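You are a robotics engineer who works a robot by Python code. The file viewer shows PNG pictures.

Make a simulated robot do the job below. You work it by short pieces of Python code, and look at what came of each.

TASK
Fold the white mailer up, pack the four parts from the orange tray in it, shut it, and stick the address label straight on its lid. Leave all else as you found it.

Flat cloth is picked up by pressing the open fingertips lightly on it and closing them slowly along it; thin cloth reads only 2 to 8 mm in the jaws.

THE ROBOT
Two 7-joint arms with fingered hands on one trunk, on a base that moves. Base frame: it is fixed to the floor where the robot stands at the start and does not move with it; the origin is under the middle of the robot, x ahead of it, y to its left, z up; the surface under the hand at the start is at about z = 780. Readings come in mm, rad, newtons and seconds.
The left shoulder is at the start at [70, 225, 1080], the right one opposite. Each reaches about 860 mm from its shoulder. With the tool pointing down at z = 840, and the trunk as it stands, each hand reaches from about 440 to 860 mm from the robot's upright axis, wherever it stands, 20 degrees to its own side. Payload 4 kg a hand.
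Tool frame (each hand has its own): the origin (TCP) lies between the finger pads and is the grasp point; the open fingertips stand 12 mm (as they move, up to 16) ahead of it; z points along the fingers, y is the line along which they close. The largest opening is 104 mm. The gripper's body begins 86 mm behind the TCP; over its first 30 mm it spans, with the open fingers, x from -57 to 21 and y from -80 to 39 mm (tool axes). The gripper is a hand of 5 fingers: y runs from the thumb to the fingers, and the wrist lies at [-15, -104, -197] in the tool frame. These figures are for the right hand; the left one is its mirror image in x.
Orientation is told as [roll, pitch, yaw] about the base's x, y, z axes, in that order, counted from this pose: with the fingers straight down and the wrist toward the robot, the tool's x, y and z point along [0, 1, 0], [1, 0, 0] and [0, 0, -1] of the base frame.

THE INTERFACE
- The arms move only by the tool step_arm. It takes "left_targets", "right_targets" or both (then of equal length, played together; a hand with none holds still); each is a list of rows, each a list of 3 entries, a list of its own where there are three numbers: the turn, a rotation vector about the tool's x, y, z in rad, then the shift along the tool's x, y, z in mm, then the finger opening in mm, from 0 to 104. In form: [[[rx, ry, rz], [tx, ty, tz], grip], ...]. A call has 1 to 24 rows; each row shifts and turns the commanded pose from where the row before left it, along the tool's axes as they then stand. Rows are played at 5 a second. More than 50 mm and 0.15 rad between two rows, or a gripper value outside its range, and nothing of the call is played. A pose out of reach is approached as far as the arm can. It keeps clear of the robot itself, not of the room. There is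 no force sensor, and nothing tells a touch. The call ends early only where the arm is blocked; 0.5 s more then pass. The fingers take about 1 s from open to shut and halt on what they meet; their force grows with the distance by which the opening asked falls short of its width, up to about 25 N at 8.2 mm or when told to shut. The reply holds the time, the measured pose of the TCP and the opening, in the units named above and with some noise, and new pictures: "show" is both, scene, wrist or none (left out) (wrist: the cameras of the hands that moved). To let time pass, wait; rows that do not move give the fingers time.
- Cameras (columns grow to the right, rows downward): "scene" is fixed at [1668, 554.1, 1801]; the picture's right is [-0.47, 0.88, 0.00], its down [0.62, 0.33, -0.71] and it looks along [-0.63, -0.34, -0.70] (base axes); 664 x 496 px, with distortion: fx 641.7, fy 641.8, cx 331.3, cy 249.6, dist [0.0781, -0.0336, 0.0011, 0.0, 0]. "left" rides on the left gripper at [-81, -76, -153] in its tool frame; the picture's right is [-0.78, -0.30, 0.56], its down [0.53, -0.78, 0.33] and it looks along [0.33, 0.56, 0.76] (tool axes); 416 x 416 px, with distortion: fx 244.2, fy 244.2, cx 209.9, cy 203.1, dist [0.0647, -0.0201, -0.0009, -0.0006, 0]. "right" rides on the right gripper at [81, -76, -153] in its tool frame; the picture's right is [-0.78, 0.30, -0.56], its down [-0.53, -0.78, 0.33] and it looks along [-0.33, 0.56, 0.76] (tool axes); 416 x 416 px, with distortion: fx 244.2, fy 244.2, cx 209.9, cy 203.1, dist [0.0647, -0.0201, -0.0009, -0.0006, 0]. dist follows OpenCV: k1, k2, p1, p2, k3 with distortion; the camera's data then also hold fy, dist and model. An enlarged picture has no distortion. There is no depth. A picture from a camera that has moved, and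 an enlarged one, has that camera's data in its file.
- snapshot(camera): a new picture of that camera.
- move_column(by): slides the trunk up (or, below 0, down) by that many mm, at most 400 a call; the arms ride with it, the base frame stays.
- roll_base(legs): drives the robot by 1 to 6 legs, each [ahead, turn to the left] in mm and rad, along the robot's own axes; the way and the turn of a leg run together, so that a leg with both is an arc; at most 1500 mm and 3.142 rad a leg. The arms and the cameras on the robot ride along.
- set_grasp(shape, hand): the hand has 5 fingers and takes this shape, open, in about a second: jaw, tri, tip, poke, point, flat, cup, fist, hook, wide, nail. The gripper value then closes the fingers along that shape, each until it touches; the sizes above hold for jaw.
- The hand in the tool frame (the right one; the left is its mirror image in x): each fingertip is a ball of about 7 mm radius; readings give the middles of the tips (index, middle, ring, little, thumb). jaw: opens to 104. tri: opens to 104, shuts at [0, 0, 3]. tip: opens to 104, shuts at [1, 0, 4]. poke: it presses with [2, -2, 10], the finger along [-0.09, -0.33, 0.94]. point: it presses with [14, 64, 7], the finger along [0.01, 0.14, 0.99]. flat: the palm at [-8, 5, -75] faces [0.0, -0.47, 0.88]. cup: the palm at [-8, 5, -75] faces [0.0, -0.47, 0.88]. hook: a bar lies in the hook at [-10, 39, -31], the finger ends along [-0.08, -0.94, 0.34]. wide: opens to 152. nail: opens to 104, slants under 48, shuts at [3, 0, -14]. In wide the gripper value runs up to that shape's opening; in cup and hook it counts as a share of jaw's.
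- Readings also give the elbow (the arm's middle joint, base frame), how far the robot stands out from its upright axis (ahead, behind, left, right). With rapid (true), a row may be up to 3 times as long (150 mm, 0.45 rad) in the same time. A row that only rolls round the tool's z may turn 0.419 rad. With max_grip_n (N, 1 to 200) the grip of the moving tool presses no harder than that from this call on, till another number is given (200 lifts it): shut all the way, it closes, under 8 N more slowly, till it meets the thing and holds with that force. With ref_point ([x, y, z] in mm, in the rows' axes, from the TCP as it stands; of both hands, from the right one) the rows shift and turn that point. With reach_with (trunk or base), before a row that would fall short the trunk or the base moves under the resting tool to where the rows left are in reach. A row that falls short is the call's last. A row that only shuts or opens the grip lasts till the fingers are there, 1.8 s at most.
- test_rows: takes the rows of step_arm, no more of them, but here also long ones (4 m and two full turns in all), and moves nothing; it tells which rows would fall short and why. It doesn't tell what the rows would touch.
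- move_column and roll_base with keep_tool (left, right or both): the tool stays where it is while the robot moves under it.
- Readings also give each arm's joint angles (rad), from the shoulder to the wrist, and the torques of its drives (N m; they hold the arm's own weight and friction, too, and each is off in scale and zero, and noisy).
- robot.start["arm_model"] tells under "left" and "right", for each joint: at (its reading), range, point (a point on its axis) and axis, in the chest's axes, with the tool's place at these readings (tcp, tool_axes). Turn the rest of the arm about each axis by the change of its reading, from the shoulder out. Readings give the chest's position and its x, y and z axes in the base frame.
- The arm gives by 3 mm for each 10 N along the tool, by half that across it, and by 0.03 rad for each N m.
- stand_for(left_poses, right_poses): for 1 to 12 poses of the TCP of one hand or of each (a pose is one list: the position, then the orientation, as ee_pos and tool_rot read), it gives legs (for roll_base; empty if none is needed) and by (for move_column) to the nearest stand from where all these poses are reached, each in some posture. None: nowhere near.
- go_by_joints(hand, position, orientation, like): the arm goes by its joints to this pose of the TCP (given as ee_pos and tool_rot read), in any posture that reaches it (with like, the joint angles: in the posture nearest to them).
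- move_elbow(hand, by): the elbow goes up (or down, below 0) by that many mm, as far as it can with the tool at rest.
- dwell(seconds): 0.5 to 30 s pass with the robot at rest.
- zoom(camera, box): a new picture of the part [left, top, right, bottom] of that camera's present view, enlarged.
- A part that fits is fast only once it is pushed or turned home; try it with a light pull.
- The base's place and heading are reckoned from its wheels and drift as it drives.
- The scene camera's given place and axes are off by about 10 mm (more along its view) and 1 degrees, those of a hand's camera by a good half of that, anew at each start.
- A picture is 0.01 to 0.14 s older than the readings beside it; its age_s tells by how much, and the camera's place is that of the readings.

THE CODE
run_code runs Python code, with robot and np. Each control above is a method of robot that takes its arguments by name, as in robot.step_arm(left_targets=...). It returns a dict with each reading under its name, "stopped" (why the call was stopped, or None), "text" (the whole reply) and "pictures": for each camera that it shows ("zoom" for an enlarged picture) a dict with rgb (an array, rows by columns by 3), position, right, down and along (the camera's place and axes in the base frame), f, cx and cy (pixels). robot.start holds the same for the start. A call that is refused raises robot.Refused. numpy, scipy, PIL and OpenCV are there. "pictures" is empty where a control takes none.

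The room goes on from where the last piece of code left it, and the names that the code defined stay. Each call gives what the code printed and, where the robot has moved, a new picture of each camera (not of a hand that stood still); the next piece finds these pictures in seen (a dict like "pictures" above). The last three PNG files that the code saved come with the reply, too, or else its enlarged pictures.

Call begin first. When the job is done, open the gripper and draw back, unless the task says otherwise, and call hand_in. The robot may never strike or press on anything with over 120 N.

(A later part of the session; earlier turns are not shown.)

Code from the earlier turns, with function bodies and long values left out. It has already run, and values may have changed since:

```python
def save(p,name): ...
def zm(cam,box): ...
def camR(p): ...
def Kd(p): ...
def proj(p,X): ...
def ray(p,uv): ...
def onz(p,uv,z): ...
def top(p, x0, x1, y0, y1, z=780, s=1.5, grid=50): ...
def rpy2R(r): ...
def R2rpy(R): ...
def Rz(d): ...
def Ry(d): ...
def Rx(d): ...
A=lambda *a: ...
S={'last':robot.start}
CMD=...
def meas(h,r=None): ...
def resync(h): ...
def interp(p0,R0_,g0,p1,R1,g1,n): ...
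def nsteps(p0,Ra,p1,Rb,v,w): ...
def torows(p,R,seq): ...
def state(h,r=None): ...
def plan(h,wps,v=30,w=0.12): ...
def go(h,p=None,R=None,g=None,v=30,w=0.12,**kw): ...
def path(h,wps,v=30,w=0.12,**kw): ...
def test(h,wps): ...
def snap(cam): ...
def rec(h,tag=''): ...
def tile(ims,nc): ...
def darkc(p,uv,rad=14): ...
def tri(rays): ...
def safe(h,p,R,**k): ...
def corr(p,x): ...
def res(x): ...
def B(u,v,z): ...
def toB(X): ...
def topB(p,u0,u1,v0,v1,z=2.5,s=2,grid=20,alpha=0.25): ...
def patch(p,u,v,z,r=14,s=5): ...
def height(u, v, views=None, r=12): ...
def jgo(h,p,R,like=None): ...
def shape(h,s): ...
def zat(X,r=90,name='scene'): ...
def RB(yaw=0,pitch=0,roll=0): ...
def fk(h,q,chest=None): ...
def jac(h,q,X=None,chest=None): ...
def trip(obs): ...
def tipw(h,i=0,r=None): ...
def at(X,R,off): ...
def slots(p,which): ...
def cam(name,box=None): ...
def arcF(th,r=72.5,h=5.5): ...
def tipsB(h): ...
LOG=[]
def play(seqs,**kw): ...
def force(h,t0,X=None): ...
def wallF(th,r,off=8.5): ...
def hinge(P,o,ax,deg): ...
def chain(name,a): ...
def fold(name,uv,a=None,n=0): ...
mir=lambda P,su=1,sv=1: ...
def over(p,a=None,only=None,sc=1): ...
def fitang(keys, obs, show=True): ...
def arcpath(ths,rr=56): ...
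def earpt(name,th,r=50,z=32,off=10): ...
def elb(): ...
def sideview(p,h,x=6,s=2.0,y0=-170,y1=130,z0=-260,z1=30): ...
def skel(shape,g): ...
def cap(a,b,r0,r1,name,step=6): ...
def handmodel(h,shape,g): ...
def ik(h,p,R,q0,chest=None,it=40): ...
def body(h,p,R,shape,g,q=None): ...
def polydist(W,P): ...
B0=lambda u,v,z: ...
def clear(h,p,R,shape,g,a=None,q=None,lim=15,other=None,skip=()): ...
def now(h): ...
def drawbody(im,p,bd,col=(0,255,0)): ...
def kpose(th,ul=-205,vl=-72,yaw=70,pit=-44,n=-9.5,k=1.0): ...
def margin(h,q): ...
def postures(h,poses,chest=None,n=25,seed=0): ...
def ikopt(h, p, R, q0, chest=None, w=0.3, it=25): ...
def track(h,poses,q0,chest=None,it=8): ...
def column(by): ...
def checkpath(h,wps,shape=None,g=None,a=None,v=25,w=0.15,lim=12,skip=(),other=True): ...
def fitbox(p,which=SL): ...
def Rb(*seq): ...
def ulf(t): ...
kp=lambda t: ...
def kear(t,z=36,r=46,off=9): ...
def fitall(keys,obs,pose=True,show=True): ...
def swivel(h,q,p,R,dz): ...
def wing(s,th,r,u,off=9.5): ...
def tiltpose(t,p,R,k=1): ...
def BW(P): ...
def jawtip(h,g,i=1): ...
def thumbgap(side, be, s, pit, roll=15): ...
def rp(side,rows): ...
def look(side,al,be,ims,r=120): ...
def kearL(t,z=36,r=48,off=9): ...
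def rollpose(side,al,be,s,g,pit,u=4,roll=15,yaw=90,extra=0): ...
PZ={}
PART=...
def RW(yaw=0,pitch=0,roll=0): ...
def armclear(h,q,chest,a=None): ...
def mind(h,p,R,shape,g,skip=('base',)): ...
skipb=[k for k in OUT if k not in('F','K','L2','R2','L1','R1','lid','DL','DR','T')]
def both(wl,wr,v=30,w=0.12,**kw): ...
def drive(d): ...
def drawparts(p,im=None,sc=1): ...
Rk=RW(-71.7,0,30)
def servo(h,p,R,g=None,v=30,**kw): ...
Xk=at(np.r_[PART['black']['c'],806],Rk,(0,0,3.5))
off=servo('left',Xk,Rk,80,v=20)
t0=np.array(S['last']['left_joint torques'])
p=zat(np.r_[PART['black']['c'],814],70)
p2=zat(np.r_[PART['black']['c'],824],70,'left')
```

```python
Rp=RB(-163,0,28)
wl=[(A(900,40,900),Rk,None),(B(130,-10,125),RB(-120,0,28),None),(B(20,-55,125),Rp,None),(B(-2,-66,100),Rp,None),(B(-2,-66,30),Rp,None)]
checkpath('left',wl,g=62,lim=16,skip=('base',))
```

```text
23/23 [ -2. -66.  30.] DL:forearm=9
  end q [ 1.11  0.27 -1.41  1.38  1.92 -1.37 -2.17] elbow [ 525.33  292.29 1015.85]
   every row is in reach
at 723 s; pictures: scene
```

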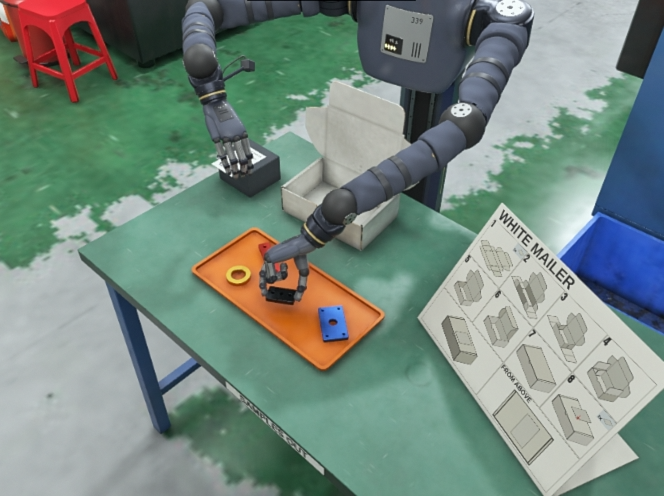

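```python
path('left',wl[:4],v=25,w=0.1)
def real(h,lim=30,skip=('base',),g=None):
    r=S['last']; print('  clear:',clear(h,*meas(h),r[h+'_shape'],g or min(r[h+'_grip_width'],104),None,r[h+'_joint angles'],lim,now('left' if h=='right' else 'right'),skip),'elbow',r[h+'_elbow'])
real('left')
checkpath('left',[(B(-2,-66,14),Rp,None)],g=62,lim=16,skip=('base',))
```

```text
left p=[592.4 -67.8 880.8] err=[-0.5   0.04  0.8 ] rerr=[ 0.44  0.07 -0.14] grip=53.7
  clear: lid:idx1=24 elbow [544.6, 300.5, 1085.3]
  4/4 [ -2. -66.  14.] DL:forearm=13 table:idx3=3
  end q [ 1.16  0.26 -1.53  1.35  1.99 -1.29 -2.23] elbow [ 531.08  291.27 1029.55]
   every row is in reach
at 728 s; pictures: scene, left
```

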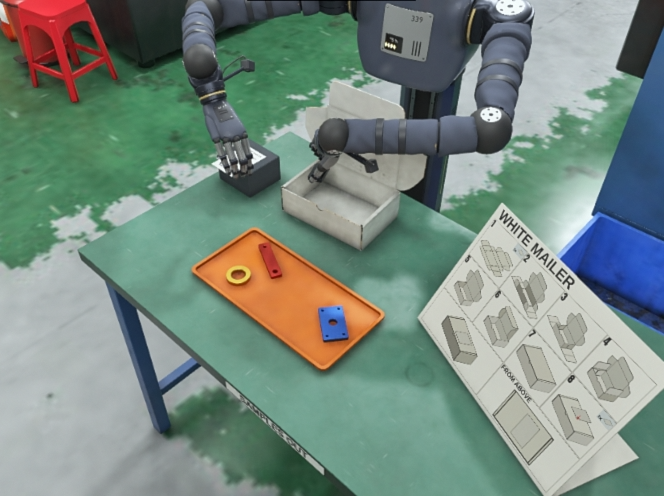

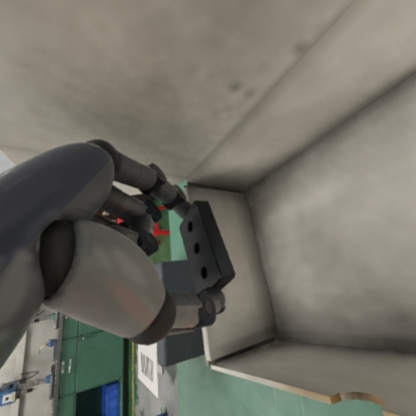

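```python
go('left',B(-2,-66,55),v=15); real('left',20)
go('left',B(-2,-66,24),v=12); real('left',20)
t0=np.array(S['last']['left_joint torques'])
for z in (17,14.5,13,11.5):
    go('left',B(-2,-66,z),v=5); f=force('left',t0); print(z,toB(meas('left')[0]),f)
    if f[2]>2.0: break
```

```text
left p=[592.6 -67.2 835. ] err=[-0.3   0.64  0.  ] rerr=[-0.05 -0.18 -0.08] grip=53.7
  clear:  elbow [538.0, 297.1, 1052.9]
left p=[592.3 -66.9 804.1] err=[-0.6   0.94  0.1 ] rerr=[-0.05 -0.18 -0.08] grip=53.7
  clear: K:idx1=18 table:idx3=13 elbow [535.4, 293.0, 1039.5]
left p=[593.2 -67.2 797.8] err=[0.3  0.64 0.8 ] rerr=[-0.05 -0.18 -0.08] grip=53.7
17 [ -1.79 -65.32  17.8 ] [ 0.05  0.2  -0.24]
left p=[594.2 -67.3 794.4] err=[ 1.3   0.54 -0.1 ] rerr=[-0.05 -0.18 -0.08] grip=53.7
14.5 [ -0.79 -65.28  14.4 ] [0.28 0.36 0.3 ]
left p=[593.7 -68.1 794.6] err=[ 0.8  -0.26  1.6 ] rerr=[-0.09 -0.3  -0.02] grip=53.7
13 [ -1.17 -66.14  14.6 ] [ 0.41 -0.07  0.99]
left p=[593.7 -67.9 794.2] err=[ 0.8  -0.06  2.7 ] rerr=[-0.1  -0.19 -0.02] grip=53.6
11.5 [ -1.2  -65.94  14.2 ] [0.16 1.15 4.39]
at 732 s; pictures: scene, left
```

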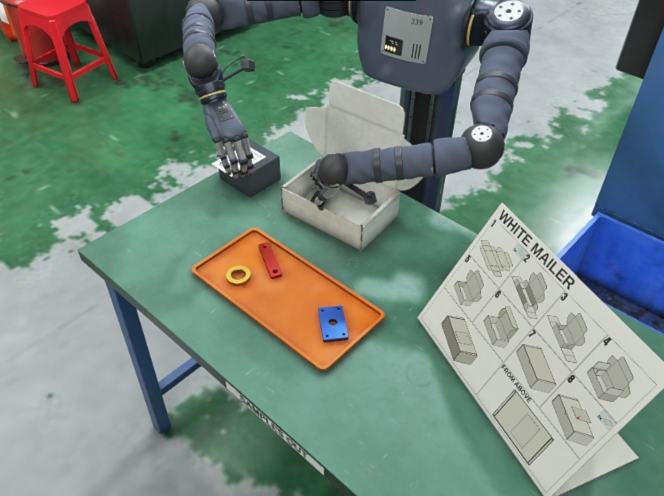

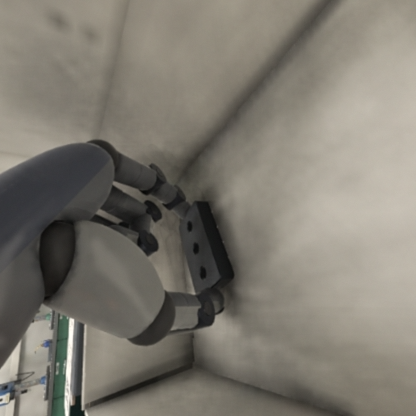

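```python
go('left',B(-2,-66,14.8),v=5); go('left',g=76); robot.dwell(seconds=0.5)
go('left',B(-2,-66,30),v=8)
path('left',[(B(-2,-66,100),Rp,None),(B(25,-50,130),Rp,None),(B(120,-10,130),RB(-110,0,10),None)],v=25)
shape('left','tri')
Rr=RW(-41.5)
Xr=np.r_[PART['red']['c'],850]
wl=[(A(800,-30,900),RW(-60),50),(Xr,Rr,50)]
checkpath('left',wl,lim=30)
p=zat(B(0,0,30),150); save(over(p,only=['base']) if False else p,'a.png')
```

```text
left p=[593.9 -68.3 795.9] err=[ 1.   -0.46  1.1 ] rerr=[-0.   -0.12 -0.02] grip=53.7
left p=[594.  -68.3 795.9] err=[ 1.1  -0.46  1.1 ] rerr=[-0.   -0.12 -0.02] grip=75.7
left p=[592.7 -67.9 811.1] err=[-0.2  -0.06  1.1 ] rerr=[-0.   -0.12 -0.02] grip=75.7
left p=[722.1 -30.9 911.4] err=[ 0.4  -0.88  1.4 ] rerr=[ 0.04 -0.05  0.2 ] grip=75.7
tri 100.6 [[-8.0, 55.7, 4.5], [9.2, 53.3, 4.7], [24.3, -6.9, -56.0], [36.1, -8.1, -62.6], [0.4, -59.5, 2.6]]
  end q [ 1.48  0.12 -1.78  1.01  1.45 -0.7   0.26] elbow [ 561.01  245.42 1119.  ]
   every row is in reach
at 740 s; pictures: scene, left, a.png
```

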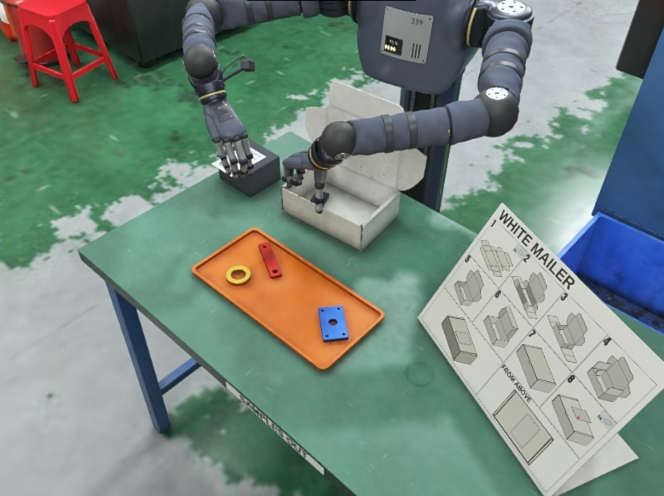

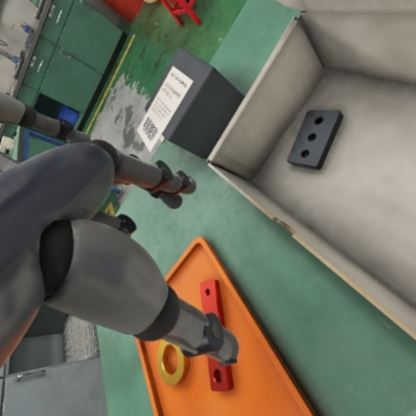

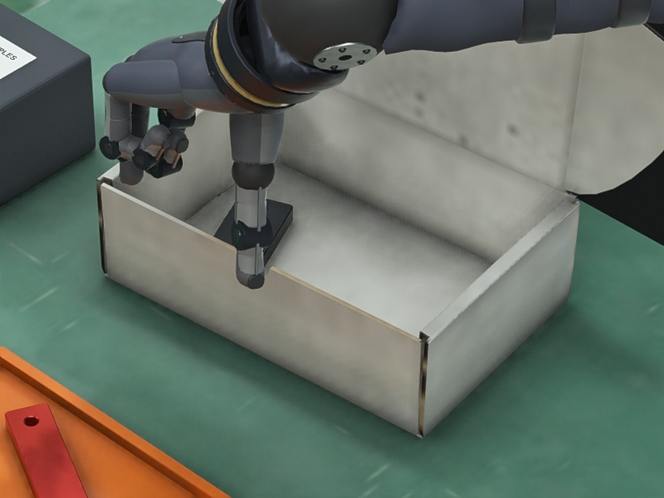

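```python
path('left',wl,v=25); real('left')
pl=zat(np.r_[PART['red']['c'],794],80,'left'); PART['red']['z']=795
save(drawparts(pl),'a.png'); print(S['last']['left_fingertips'])
```

```text
left p=[834.  -57.7 853.2] err=[ 0.1 -0.1  3.2] rerr=[-0.    0.08  0.02] grip=48.8
  clear:  elbow [561.4, 231.0, 1157.9]
[[-9.2, 32.8, 4.0], [9.6, 32.4, 3.6], [24.3, -7.1, -55.0], [37.3, -8.0, -62.7], [-0.5, -32.8, 2.8]]
at 743 s; pictures: scene, left, a.png
```

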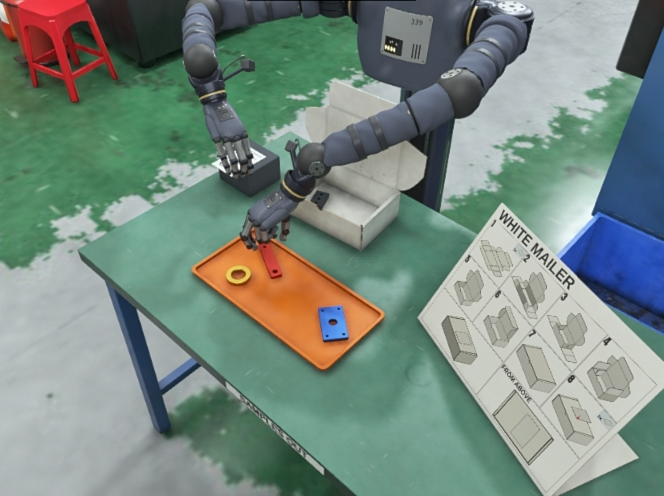

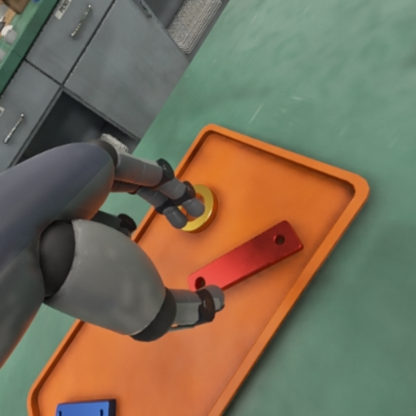

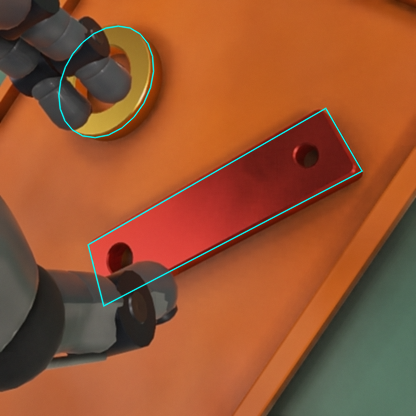

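```python
def touch(h,X,z0,z1,step=1.5,thr=1.6):
    # lower from z0 to z1 (commanded, X gives xy) until a touch; then ease back to the touching height
    go(h,np.r_[X[:2],z0],v=10); t0=np.array(S['last'][h+'_joint torques']); e0=meas(h)[0][2]-z0
    z=z0
    while z>z1:
        z-=step; go(h,np.r_[X[:2],z],v=5); f=force(h,t0); e=meas(h)[0][2]-z-e0
        print('   ',round(z,1),'dz',round(e,1),f)
        if f[2]>thr and e>1.0: break
    zt=meas(h)[0][2]-e0; go(h,np.r_[X[:2],zt+0.2],v=5); return zt
off=servo('left',np.r_[PART['red']['c'],812],Rr,46,v=15)
zt=touch('left',CMD['left']['p'],800+off[2],792+off[2])
go('left',g=32); go('left',g=12,max_grip_n=12); robot.dwell(seconds=0.5)
zg=meas('left')[0][2]; print('grip z',zg)
go('left',CMD['left']['p']+A(0,0,35),v=8)
p=zat(np.r_[PART['red']['c'],824],80); p2=zat(np.r_[PART['red']['c'],824],80,'left'); save(tile([p,p2],2),'a.png')
```

```text
left p=[834.4 -57.5 811.7] err=[ 0.5  0.1 -0.3] rerr=[ 0.08  0.   -0.1 ] grip=45.9
left p=[833.7 -57.4 800.5] err=[-0.2  0.2  0.5] rerr=[0.03 0.12 0.02] grip=45.9
left p=[834.6 -57.5 801.4] err=[0.7 0.1 2.9] rerr=[ 0.    0.   -0.15] grip=45.9
    798.5 dz 2.4 [-1.29  0.66  1.76]
left p=[835.1 -58.8 803.4] err=[ 1.2 -1.2  2.3] rerr=[ 0.09 -0.08 -0.15] grip=45.9
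left p=[834.9 -58.6 803.1] err=[ 1. -1.  2.] rerr=[0.04 0.04 0.02] grip=33.4
left p=[835.  -58.7 803.9] err=[ 1.1 -1.1  2.8] rerr=[0.04 0.04 0.02] grip=16.2
grip z 803.9
left p=[834.4 -58.1 837.4] err=[ 0.5 -0.5  1.3] rerr=[0.04 0.04 0.02] grip=11.4
at 750 s; pictures: scene, left, a.png
```

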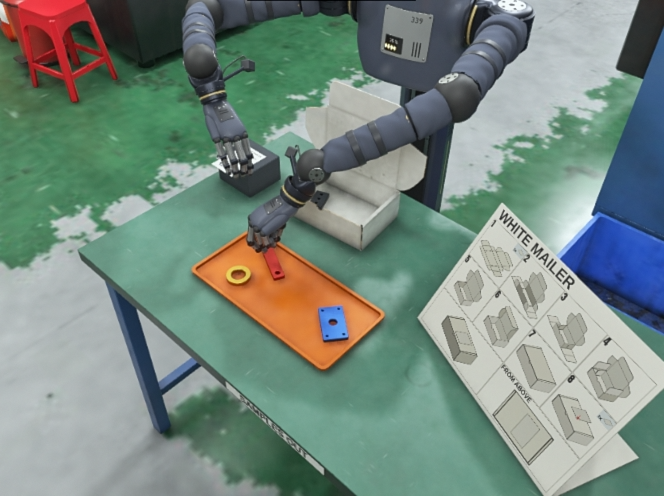

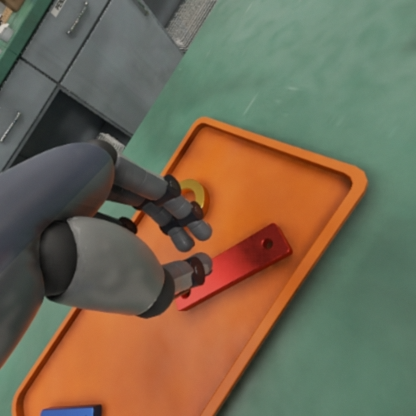

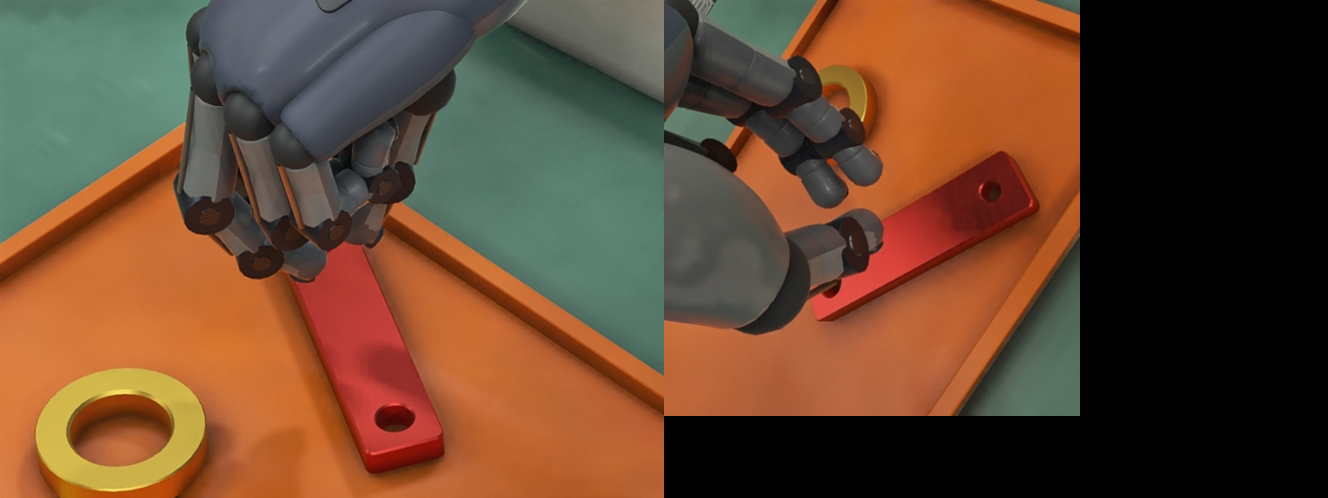

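```python
X=onz(p2,[(1003-664,149),(1040-664,203)],795); h1=onz(p2,[(990-664,190)],795)[0]; h2=onz(p,[(395,417)],795)[0]
print(X,h1,h2, np.degrees(np.arctan2(*(h2-h1)[1::-1])),np.linalg.norm(h2-h1))
print(onz(PZ['red'],[(321,168),(404,367)],795))
print([ (l['err'].round(1).tolist()) for l in LOG[-8:]], S['last']['chest position'])
```

```text
[[808.09 -99.32 795.  ]
 [787.28 -84.3  795.  ]] [806.98 -82.36 795.  ] [862.79 -18.41 795.  ] 48.887231415392705 84.88537099591417
[[806.37 -89.14 795.  ]
 [861.77 -25.99 795.  ]]
[[0.1, -0.1, 3.2], [0.5, 0.1, -0.3], [-0.2, 0.2, 0.5], [0.7, 0.1, 2.9], [1.2, -1.2, 2.3], [1.0, -1.0, 2.0], [1.1, -1.1, 2.8], [0.5, -0.5, 1.3]] [163.2, 0.6, 1155.9]
at 750 s; pictures: none, as the robot has not moved
```

```python
PART['red']['c']=A(834.5,-50.8); PART['red']['ax']=48.8; Rr=RW(-41.2)
def touch(h,X,z0,z1,step=1.5,thr=3.0):
    go(h,np.r_[X[:2],z0],v=10); t0=np.array(S['last'][h+'_joint torques']); z=z0; f=A(0,0,0)
    while z>z1:
        z-=step; go(h,np.r_[X[:2],z],v=5); f=force(h,t0); e=meas(h)[0][2]-z
        print('   ',round(z,1),'dz',round(e,1),f)
        if f[2]>thr: break
    return f
go('left',g=44); go('left',np.r_[PART['red']['c'],830],Rr)
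off=servo('left',np.r_[PART['red']['c'],812],Rr,44,v=15)
f=touch('left',CMD['left']['p'],799,790)
p=zat(np.r_[PART['red']['c'],800],80); p2=zat(np.r_[PART['red']['c'],800],80,'left'); save(tile([p,p2],2),'a.png')
```

```text
left p=[834.2 -58.1 837. ] err=[ 0.3 -0.5  0.9] rerr=[ 0.   0.  -0.1] grip=43.2
left p=[834.6 -49.7 830.8] err=[0.1 1.1 0.8] rerr=[0.   0.   0.12] grip=43.2
left p=[835.4 -49.6 812.7] err=[0.9 1.2 0.7] rerr=[0.   0.   0.12] grip=43.2
left p=[835.4 -50.2 813.9] err=[1.8 1.8 2.6] rerr=[0.   0.   0.12] grip=43.2
left p=[834.  -52.2 799.7] err=[ 0.4 -0.2  0.7] rerr=[0.04 0.04 0.12] grip=43.2
left p=[834.6 -52.1 800.1] err=[ 1.  -0.1  2.6] rerr=[0.   0.   0.12] grip=43.2
    797.5 dz 2.6 [0.07 0.1  0.58]
left p=[836.3 -52.2 798.7] err=[ 2.7 -0.2  2.7] rerr=[0.   0.   0.12] grip=43.2
    796.0 dz 2.7 [-0.07 -0.31  0.67]
left p=[835.  -53.1 796.5] err=[ 1.4 -1.1  2. ] rerr=[0.08 0.01 0.29] grip=43.2
    794.5 dz 2.0 [ 0.98 -0.22  0.44]
left p=[834.7 -53.6 796.4] err=[ 1.1 -1.6  3.4] rerr=[ 0.01 -0.08  0.29] grip=43.4
    793.0 dz 3.4 [0.42 0.66 2.77]
left p=[834.8 -52.2 795.7] err=[ 1.2 -0.2  4.2] rerr=[-0.11 -0.13  0.12] grip=44.1
    791.5 dz 4.2 [-0.41  0.35  6.47]
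at 756 s; pictures: scene, left, a.png
```

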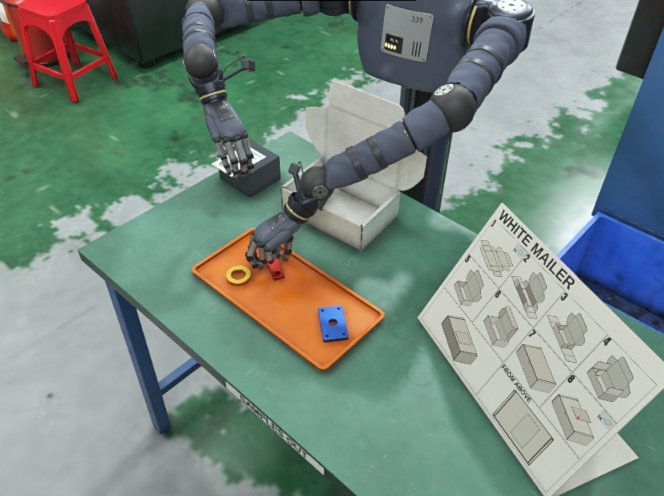

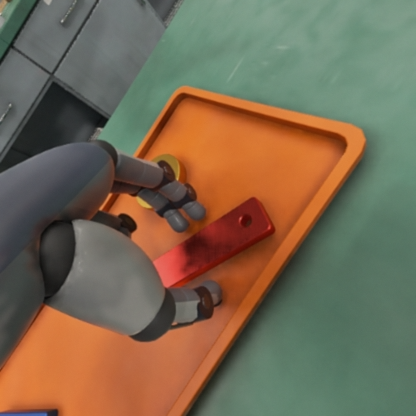

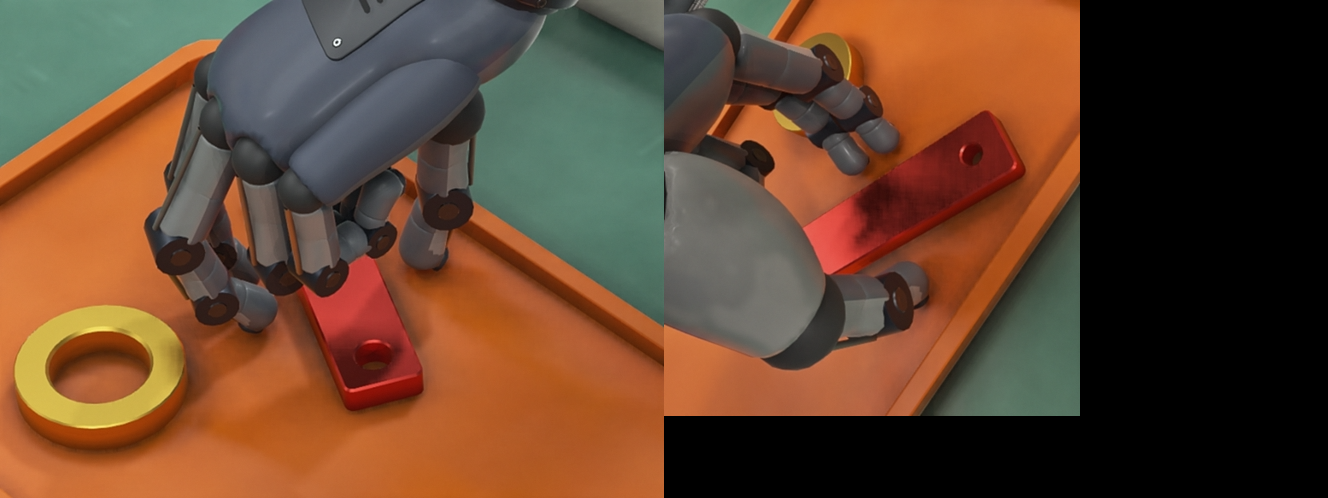

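```python
go('left',np.r_[CMD['left']['p'][:2],794.2],v=5)
go('left',g=34); go('left',g=10,max_grip_n=12); robot.dwell(seconds=0.5)
zg=meas('left')[0][2]; print('grip z',zg)
go('left',CMD['left']['p']+A(0,0,35),v=8)
p=zat(np.r_[PART['red']['c'],824],80); p2=zat(np.r_[PART['red']['c'],824],80,'left'); save(tile([p,p2],2),'a.png')
Rp=RB(-104)
wl=[(np.r_[PART['red']['c'],900],Rr,None),(B(110,-10,125),RB(-90),None),(B(25,-8,125),Rp,None),(B(13,-8,100),Rp,None),(B(13,-8,30),Rp,None)]
checkpath('left',wl,g=30,lim=14,skip=('base',))
```

```text
left p=[834.7 -52.3 796.2] err=[ 1.1 -0.3  2. ] rerr=[0.16 0.09 0.06] grip=43.1
left p=[834.7 -52.3 795.9] err=[ 1.1 -0.3  1.7] rerr=[0.08 0.01 0.06] grip=34.7
left p=[834.8 -52.1 795.5] err=[ 1.2 -0.1  1.3] rerr=[0.16 0.09 0.06] grip=27.6
grip z 795.5
left p=[834.  -52.  830.7] err=[ 0.4 -0.   1.5] rerr=[ 0.09 -0.08  0.12] grip=23.8
  end q [ 1.2   0.44 -1.51  1.56  1.77 -1.06 -1.  ] elbow [ 520.03  347.76 1046.82]
   every row is in reach
at 760 s; pictures: scene, left, a.png
```

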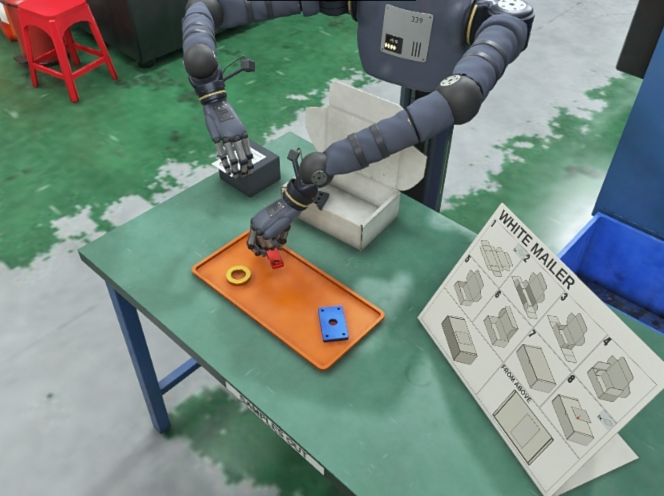

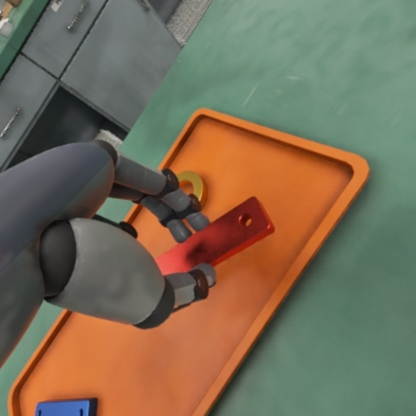

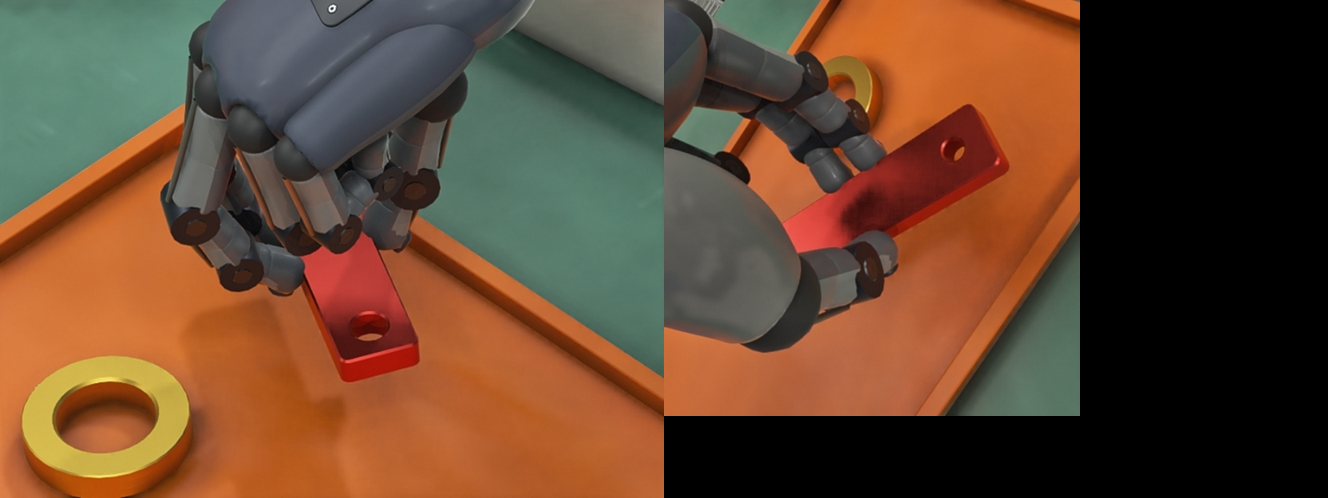

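```python
Rp=RB(-112)
wl=[(np.r_[PART['red']['c'],900],Rr,None),(B(110,-10,125),RB(-90),None),(B(20,-8,125),Rp,None),(B(4,-8,100),Rp,None)]
checkpath('left',wl+[(B(4,-8,30),Rp,None)],g=30,lim=14,skip=('base',))
path('left',wl,v=25,w=0.1); real('left',20)
go('left',B(4,-8,30),v=15); real('left',20)
p=cam('left'); save(p,'a.png')
```

```text
end q [ 1.19  0.42 -1.51  1.53  1.81 -1.14 -1.14] elbow [ 522.52  340.5  1045.51]
   every row is in reach
left p=[607.8 -11.3 880.3] err=[0.6  0.01 0.3 ] rerr=[-0.08 -0.48  0.08] grip=25.1
  clear:  elbow [535.2, 349.1, 1118.7]
left p=[608.6 -10.5 810.9] err=[1.4  0.81 0.9 ] rerr=[-0.02 -0.38  0.08] grip=25.1
  clear: table:mid3=20 elbow [532.9, 337.8, 1082.8]
at 766 s; pictures: scene, left, a.png
```

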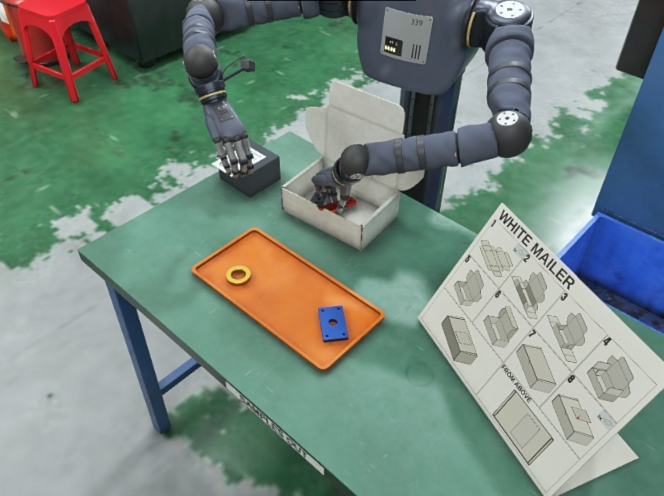

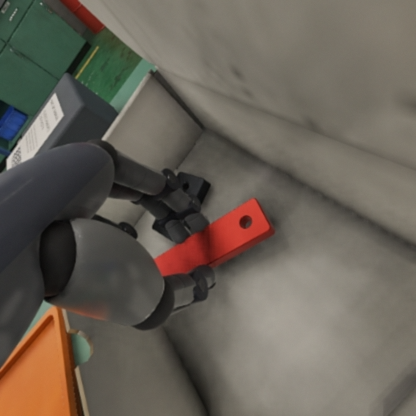

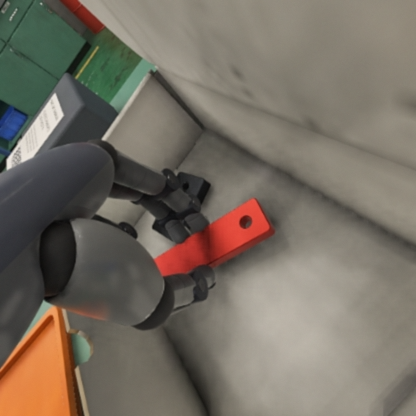

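```python
f=touch('left',B(3,-10,0),797,788,thr=2.5)
go('left',CMD['left']['p']+A(0,0,2.5),v=5); go('left',g=38); robot.dwell(seconds=0.5)
go('left',B(4,-10,30),v=8)
path('left',[(B(4,-10,100),Rp,None),(B(25,0,130),Rp,None),(B(130,60,130),RB(-90,0,5),None)],v=25)
shape('left','tip')
Rb=RW(-53.3,0,15)
wl=[(np.r_[PART['blue']['c'],850],Rb,76)]
checkpath('left',wl,lim=30)
p=cam('left'); save(p,'a.png')
```

```text
left p=[608.4 -12.8 797.6] err=[2.48 0.35 0.6 ] rerr=[-0.02 -0.38  0.08] grip=25.1
left p=[607.3 -11.6 795.8] err=[1.38 1.55 0.3 ] rerr=[-0.02 -0.38  0.08] grip=25.1
    795.5 dz 0.3 [-0.5   0.33  1.07]
left p=[606.5 -13.7 794.7] err=[ 0.58 -0.55  0.7 ] rerr=[-0.18 -0.42 -0.03] grip=25.1
    794.0 dz 0.7 [-0.03  0.14  1.87]
left p=[606.7 -13.7 794.5] err=[ 0.78 -0.55  2.  ] rerr=[-0.18 -0.42  0.08] grip=25.1
    792.5 dz 2.0 [-0.54  0.74  3.65]
left p=[607.7 -12.2 794.6] err=[ 1.78  0.95 -0.4 ] rerr=[-0.12 -0.33  0.08] grip=25.1
left p=[608.1 -12.9 796.3] err=[2.18 0.25 1.3 ] rerr=[-0.18 -0.42  0.08] grip=38.0
left p=[607.2 -13.2 810. ] err=[0.29 0.09 0.  ] rerr=[-0.02 -0.38  0.08] grip=38.2
left p=[743.8  38.2 909.3] err=[ 2.12  0.39 -0.7 ] rerr=[-0.13 -0.08  0.2 ] grip=38.2
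tip 102.8 [[-0.5, 56.8, 3.3], [9.3, -4.2, -44.1], [25.4, -6.8, -55.3], [35.0, -8.9, -61.6], [0.3, -59.2, 2.5]]
  end q [ 1.39  0.35 -1.54  0.74  1.67 -0.76 -0.72] elbow [ 545.17  317.86 1091.04]
   every row is in reach
at 774 s; pictures: scene, left, a.png
```

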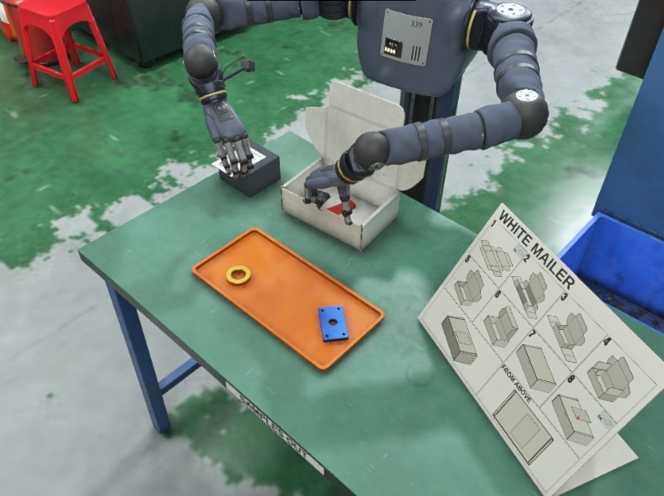

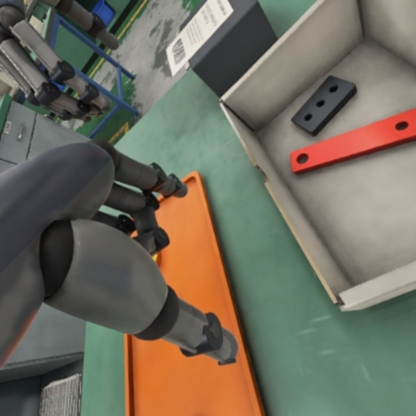

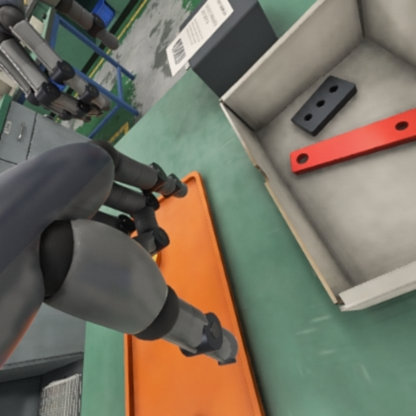

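```python
path('left',wl,v=25); real('left',40)
PART['blue']['z']=794.5
pl=zat(np.r_[PART['blue']['c'],794],75,'left'); save(drawparts(pl),'a.png')
```

```text
left p=[927.2 156.3 850.5] err=[-0.3  0.   0.5] rerr=[0.2  0.21 0.07] grip=71.9
  clear:  elbow [547.2, 315.7, 1109.3]
at 777 s; pictures: scene, left, a.png
```

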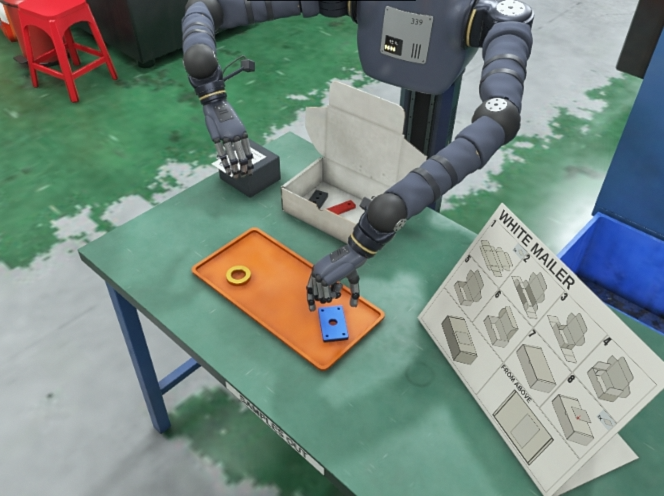

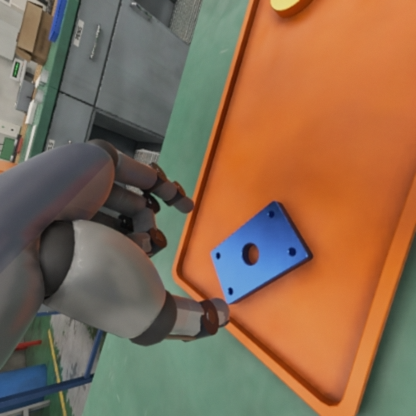

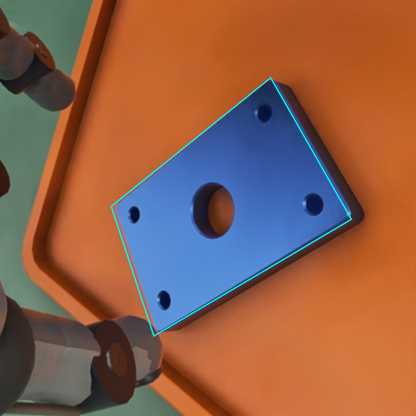

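```python
Xb=at(np.r_[PART['blue']['c']+A(0.3,0.3),808],Rb,(0,0,3.5))
off=servo('left',Xb,Rb,74,v=15)
f=touch('left',CMD['left']['p'],798,789,thr=2.5)
print([tipw('left',i) for i in (0,4)])
go('left',CMD['left']['p']+A(0,0,1.3),v=5)
go('left',g=60); go('left',g=36,max_grip_n=12); robot.dwell(seconds=0.5)
zg=meas('left')[0][2]; print('grip z',zg)
go('left',CMD['left']['p']+A(0,0,20),v=6)
p=zat(np.r_[PART['blue']['c'],814],80); p2=zat(np.r_[PART['blue']['c'],814],80,'left'); save(tile([p,p2],2),'a.png')
```

```text
left p=[928.7 155.8 812.5] err=[ 1.63 -0.26  1.12] rerr=[0.27 0.12 0.07] grip=72.5
left p=[925.6 155.8 811.1] err=[ 0.15 -0.52  0.84] rerr=[0.27 0.12 0.07] grip=72.5
left p=[926.2 157.2 799.9] err=[0.75 0.88 1.9 ] rerr=[0.27 0.12 0.07] grip=72.5
left p=[926.  156.9 796. ] err=[ 0.55  0.58 -0.5 ] rerr=[0.27 0.12 0.07] grip=72.5
    796.5 dz -0.5 [ 0.27 -0.06 -0.21]
left p=[926.3 154.7 796.3] err=[ 0.85 -1.62  1.3 ] rerr=[0.27 0.12 0.07] grip=72.5
    795.0 dz 1.3 [ 0.2   0.11 -0.48]
left p=[926.1 155.2 795.8] err=[ 0.65 -1.12  2.3 ] rerr=[0.27 0.12 0.07] grip=72.4
    793.5 dz 2.3 [0.01 0.27 0.81]
left p=[926.2 154.8 795.5] err=[ 0.75 -1.52  3.5 ] rerr=[-0.02 -0.17  0.19] grip=72.5
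    792.0 dz 3.5 [-0.35 -0.38  3.6 ]
[array([953.87, 120.67, 791.79]), array([899.95, 191.36, 792.66])]
left p=[925.8 155.2 795.5] err=[ 0.35 -1.12  2.2 ] rerr=[ 0.08 -0.1   0.19] grip=72.0
left p=[926.  154.9 795.9] err=[ 0.55 -1.42  2.6 ] rerr=[ 0.08 -0.1   0.19] grip=59.3
left p=[926.5 155.6 797.4] err=[ 1.05 -0.72  4.1 ] rerr=[ 0.08 -0.1   0.19] grip=46.3
grip z 797.4
left p=[926.8 155.3 813.9] err=[ 1.35 -1.02  0.6 ] rerr=[0.1  0.06 0.07] grip=45.9
at 786 s; pictures: scene, left, a.png
```

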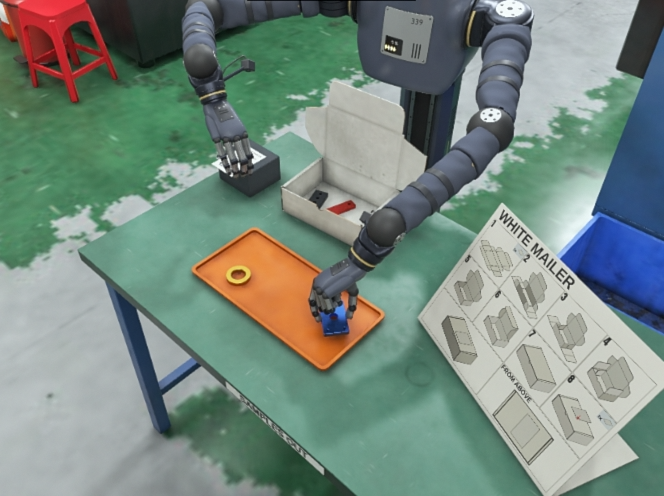

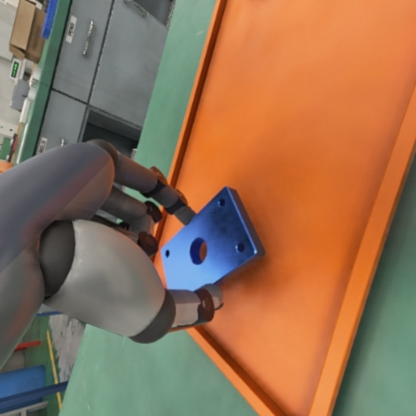

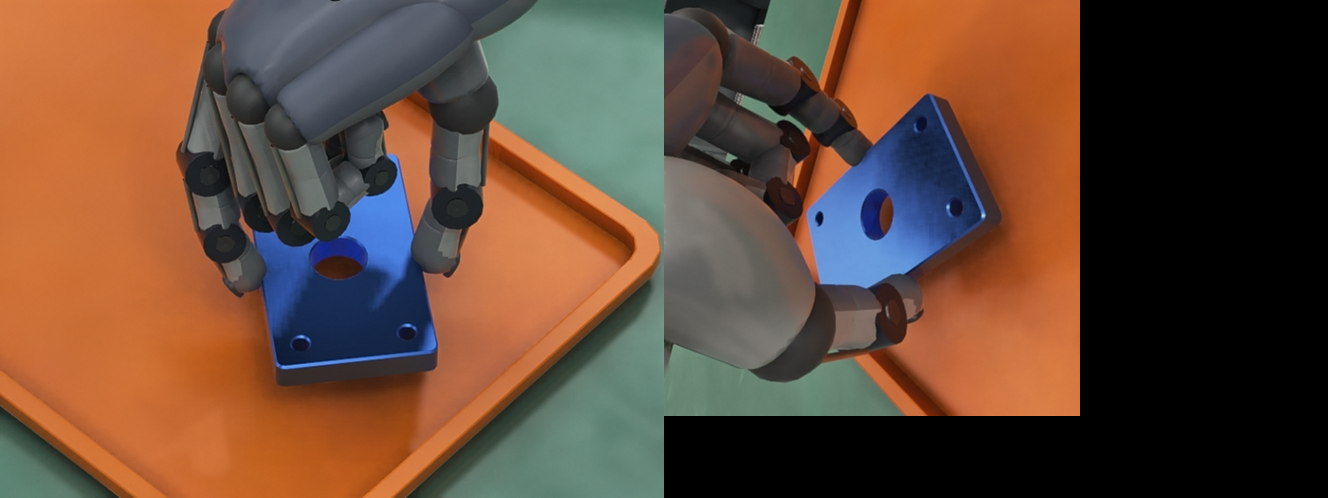

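```python
for roll,yaw in ((0,-112),(5,-114),(8,-116)):
    print(roll,yaw,[[mind('left',B(u,v,14),RB(yaw,0,roll),'tip',64,skipb)[0] for v in (40,45,50,55)] for u in (5,10,15)])
go('left',CMD['left']['p']+A(0,0,40),v=8); print(S['last']['left_grip_width'])
Rp=RB(-114,0,5)
wl=[(A(880,130,905),RW(-65,0,15),None),(B(120,50,130),RB(-100,0,10),None),(B(25,45,130),Rp,None),(B(11,45,105),Rp,None)]
checkpath('left',wl+[(B(11,45,30),Rp,None)],g=56,lim=14,skip=('base',))
```

```text
0 -112 [[15, 10, 5, 0], [15, 10, 5, 0], [14, 10, 5, 0]]
5 -114 [[12, 9, 4, -1], [14, 9, 4, -1], [14, 9, 4, -1]]
8 -116 [[8, 8, 3, -2], [13, 8, 3, -2], [13, 8, 3, -2]]
left p=[926.4 155.3 854.4] err=[ 0.95 -1.02  1.1 ] rerr=[ 0.01 -0.01  0.07] grip=45.9
45.9
  20/20 [11. 45. 30.] L2:th1=10
  end q [ 1.17  0.56 -1.45  1.59  1.82 -1.15 -1.28] elbow [ 501.44  384.52 1042.37]
   every row is in reach
at 787 s; pictures: scene, left
```

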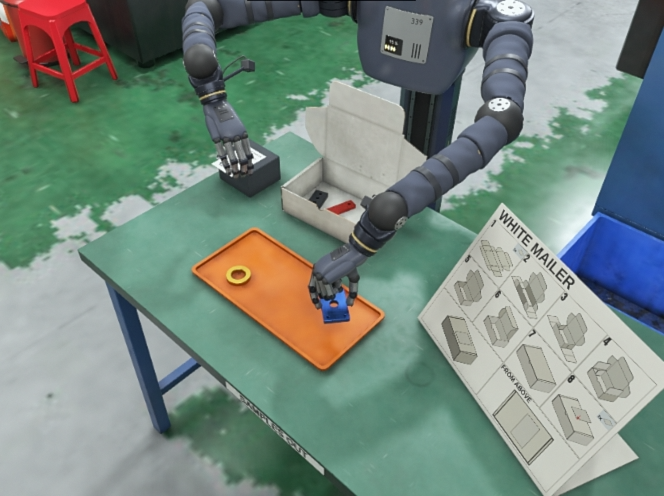

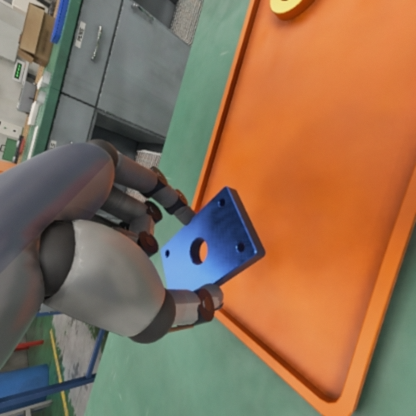

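```python
path('left',wl,v=20,w=0.08); real('left',20)
go('left',B(11,45,32),v=12); real('left',20)
p=zat(B(0,30,30),110); save(p,'a.png')
```

```text
left p=[623.   39.5 884.1] err=[ 1.24 -0.62 -0.9 ] rerr=[0.01 0.01 0.02] grip=45.9
  clear:  elbow [517.3, 392.8, 1118.0]
left p=[623.   40.1 815.2] err=[ 1.24 -0.02  3.2 ] rerr=[0.01 0.01 0.02] grip=45.9
  clear: FL:th2=19 L2:th1=14 elbow [514.7, 383.8, 1081.3]
at 794 s; pictures: scene, left, a.png
```

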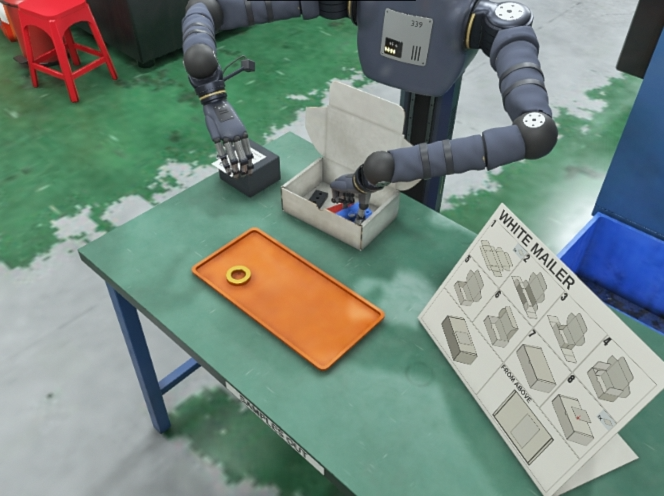

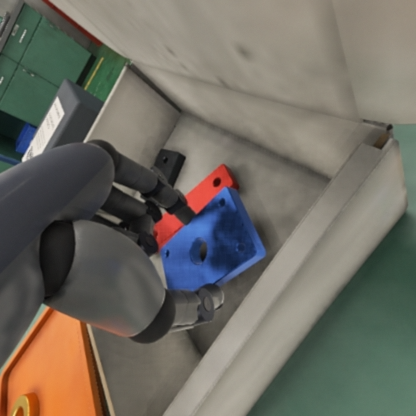

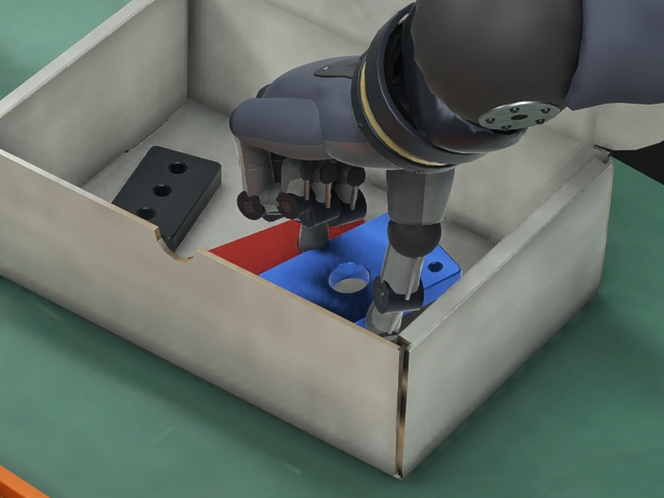

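```python
f=touch('left',B(10,48,0),803,789,step=2,thr=3)
p=zat(B(0,30,30),110); save(p,'a.png'); print(toB(meas('left')[0]))
```

```text
left p=[622.6  43.6 804.2] err=[1.39 0.36 1.2 ] rerr=[-0.04  0.04  0.02] grip=45.9
left p=[623.7  41.8 802. ] err=[ 2.49 -1.44  1.  ] rerr=[-0.04  0.04  0.02] grip=45.9
    801 dz 1.0 [ 0.26 -0.12 -0.39]
left p=[623.6  43.6 801.3] err=[2.39 0.36 2.3 ] rerr=[-0.04  0.04  0.02] grip=45.9
    799 dz 2.3 [ 0.1  -0.24 -0.46]
left p=[622.4  43.4 799.1] err=[1.19 0.16 2.1 ] rerr=[-0.04  0.04  0.02] grip=45.9
    797 dz 2.1 [-0.13 -0.04 -0.23]
left p=[622.1  43.1 796. ] err=[ 0.89 -0.14  1.  ] rerr=[-0.04  0.04  0.02] grip=45.9
    795 dz 1.0 [ 0.37 -0.27 -0.49]
left p=[623.2  43.8 794.6] err=[1.99 0.56 1.6 ] rerr=[-0.1  -0.05  0.02] grip=45.9
    793 dz 1.6 [-0.11 -0.    1.69]
left p=[623.1  44.  794.4] err=[1.89 0.76 3.4 ] rerr=[-0.1  -0.05  0.02] grip=45.9
    791 dz 3.4 [ 0.27 -0.88  4.56]
[11.76 49.03 14.4 ]
at 798 s; pictures: scene, left, a.png
```

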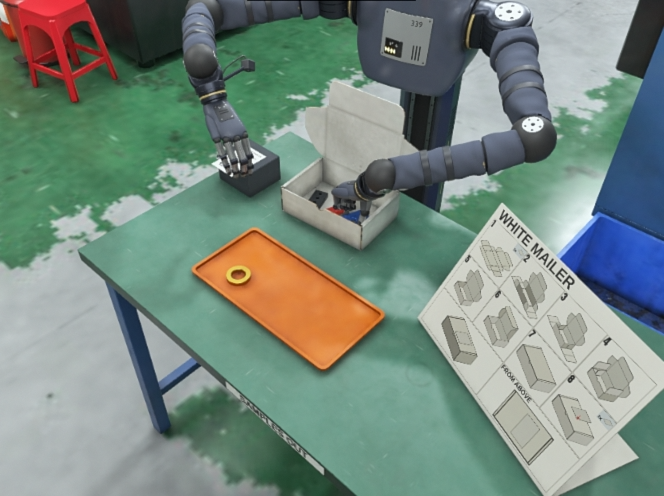

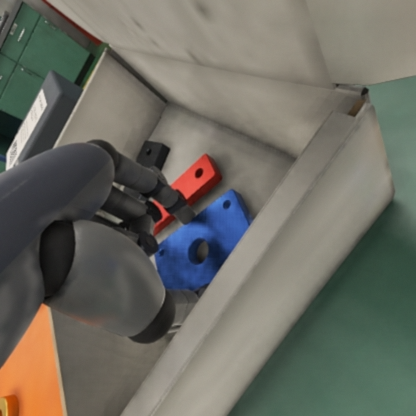

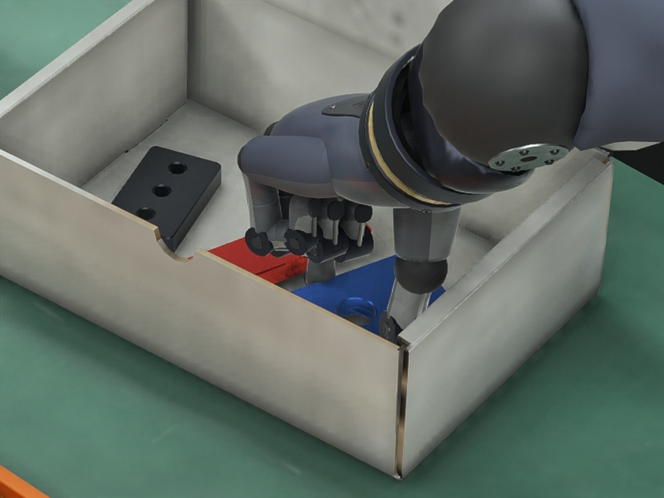

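```python
go('left',B(10,47,14.5),v=5); go('left',g=58); robot.dwell(seconds=0.5)
go('left',B(10,46,32),v=8)
wl=[(B(11,45,105),Rp,None),(B(40,60,140),Rp,None),(A(690,190,930),RW(-95),None)]
checkpath('left',wl,lim=12,skip=('base',)); path('left',wl,v=25)
shape('right','tri')
Ry_=RW(25)
wr=[(A(850,-130,930),RW(35),76),(np.r_[PART['yellow']['c'],850],Ry_,76)]
checkpath('right',wr,lim=30)
p=cam('left'); save(p,'a.png')
```

```text
left p=[622.6  42.2 795.3] err=[ 1.54 -0.05  0.8 ] rerr=[-0.04  0.04  0.02] grip=45.9
left p=[622.6  42.  795.8] err=[ 1.54 -0.25  1.3 ] rerr=[0.01 0.01 0.02] grip=57.8
left p=[622.2  42.5 813.7] err=[1.28 1.24 1.7 ] rerr=[0.01 0.01 0.02] grip=58.3
  end q [ 1.42  0.88 -1.42  1.55  2.04 -1.27 -1.07] elbow [ 456.98  466.94 1117.7 ]
   every row is in reach
left p=[689.6 188.  930.1] err=[-0.4 -2.   0.1] rerr=[-0.17  0.02 -0.23] grip=58.3
tri 96.2 [[8.7, 57.7, 2.9], [-9.8, 58.2, 4.2], [-25.2, -5.3, -51.4], [-35.5, -9.5, -56.1], [0.0, -59.3, 2.3]]
  end q [ 1.33  0.27 -1.41  0.83  1.24 -0.84  0.15] elbow [ 547.79 -292.92 1078.67]
   every row is in reach
at 807 s; pictures: scene, right, left, a.png
```

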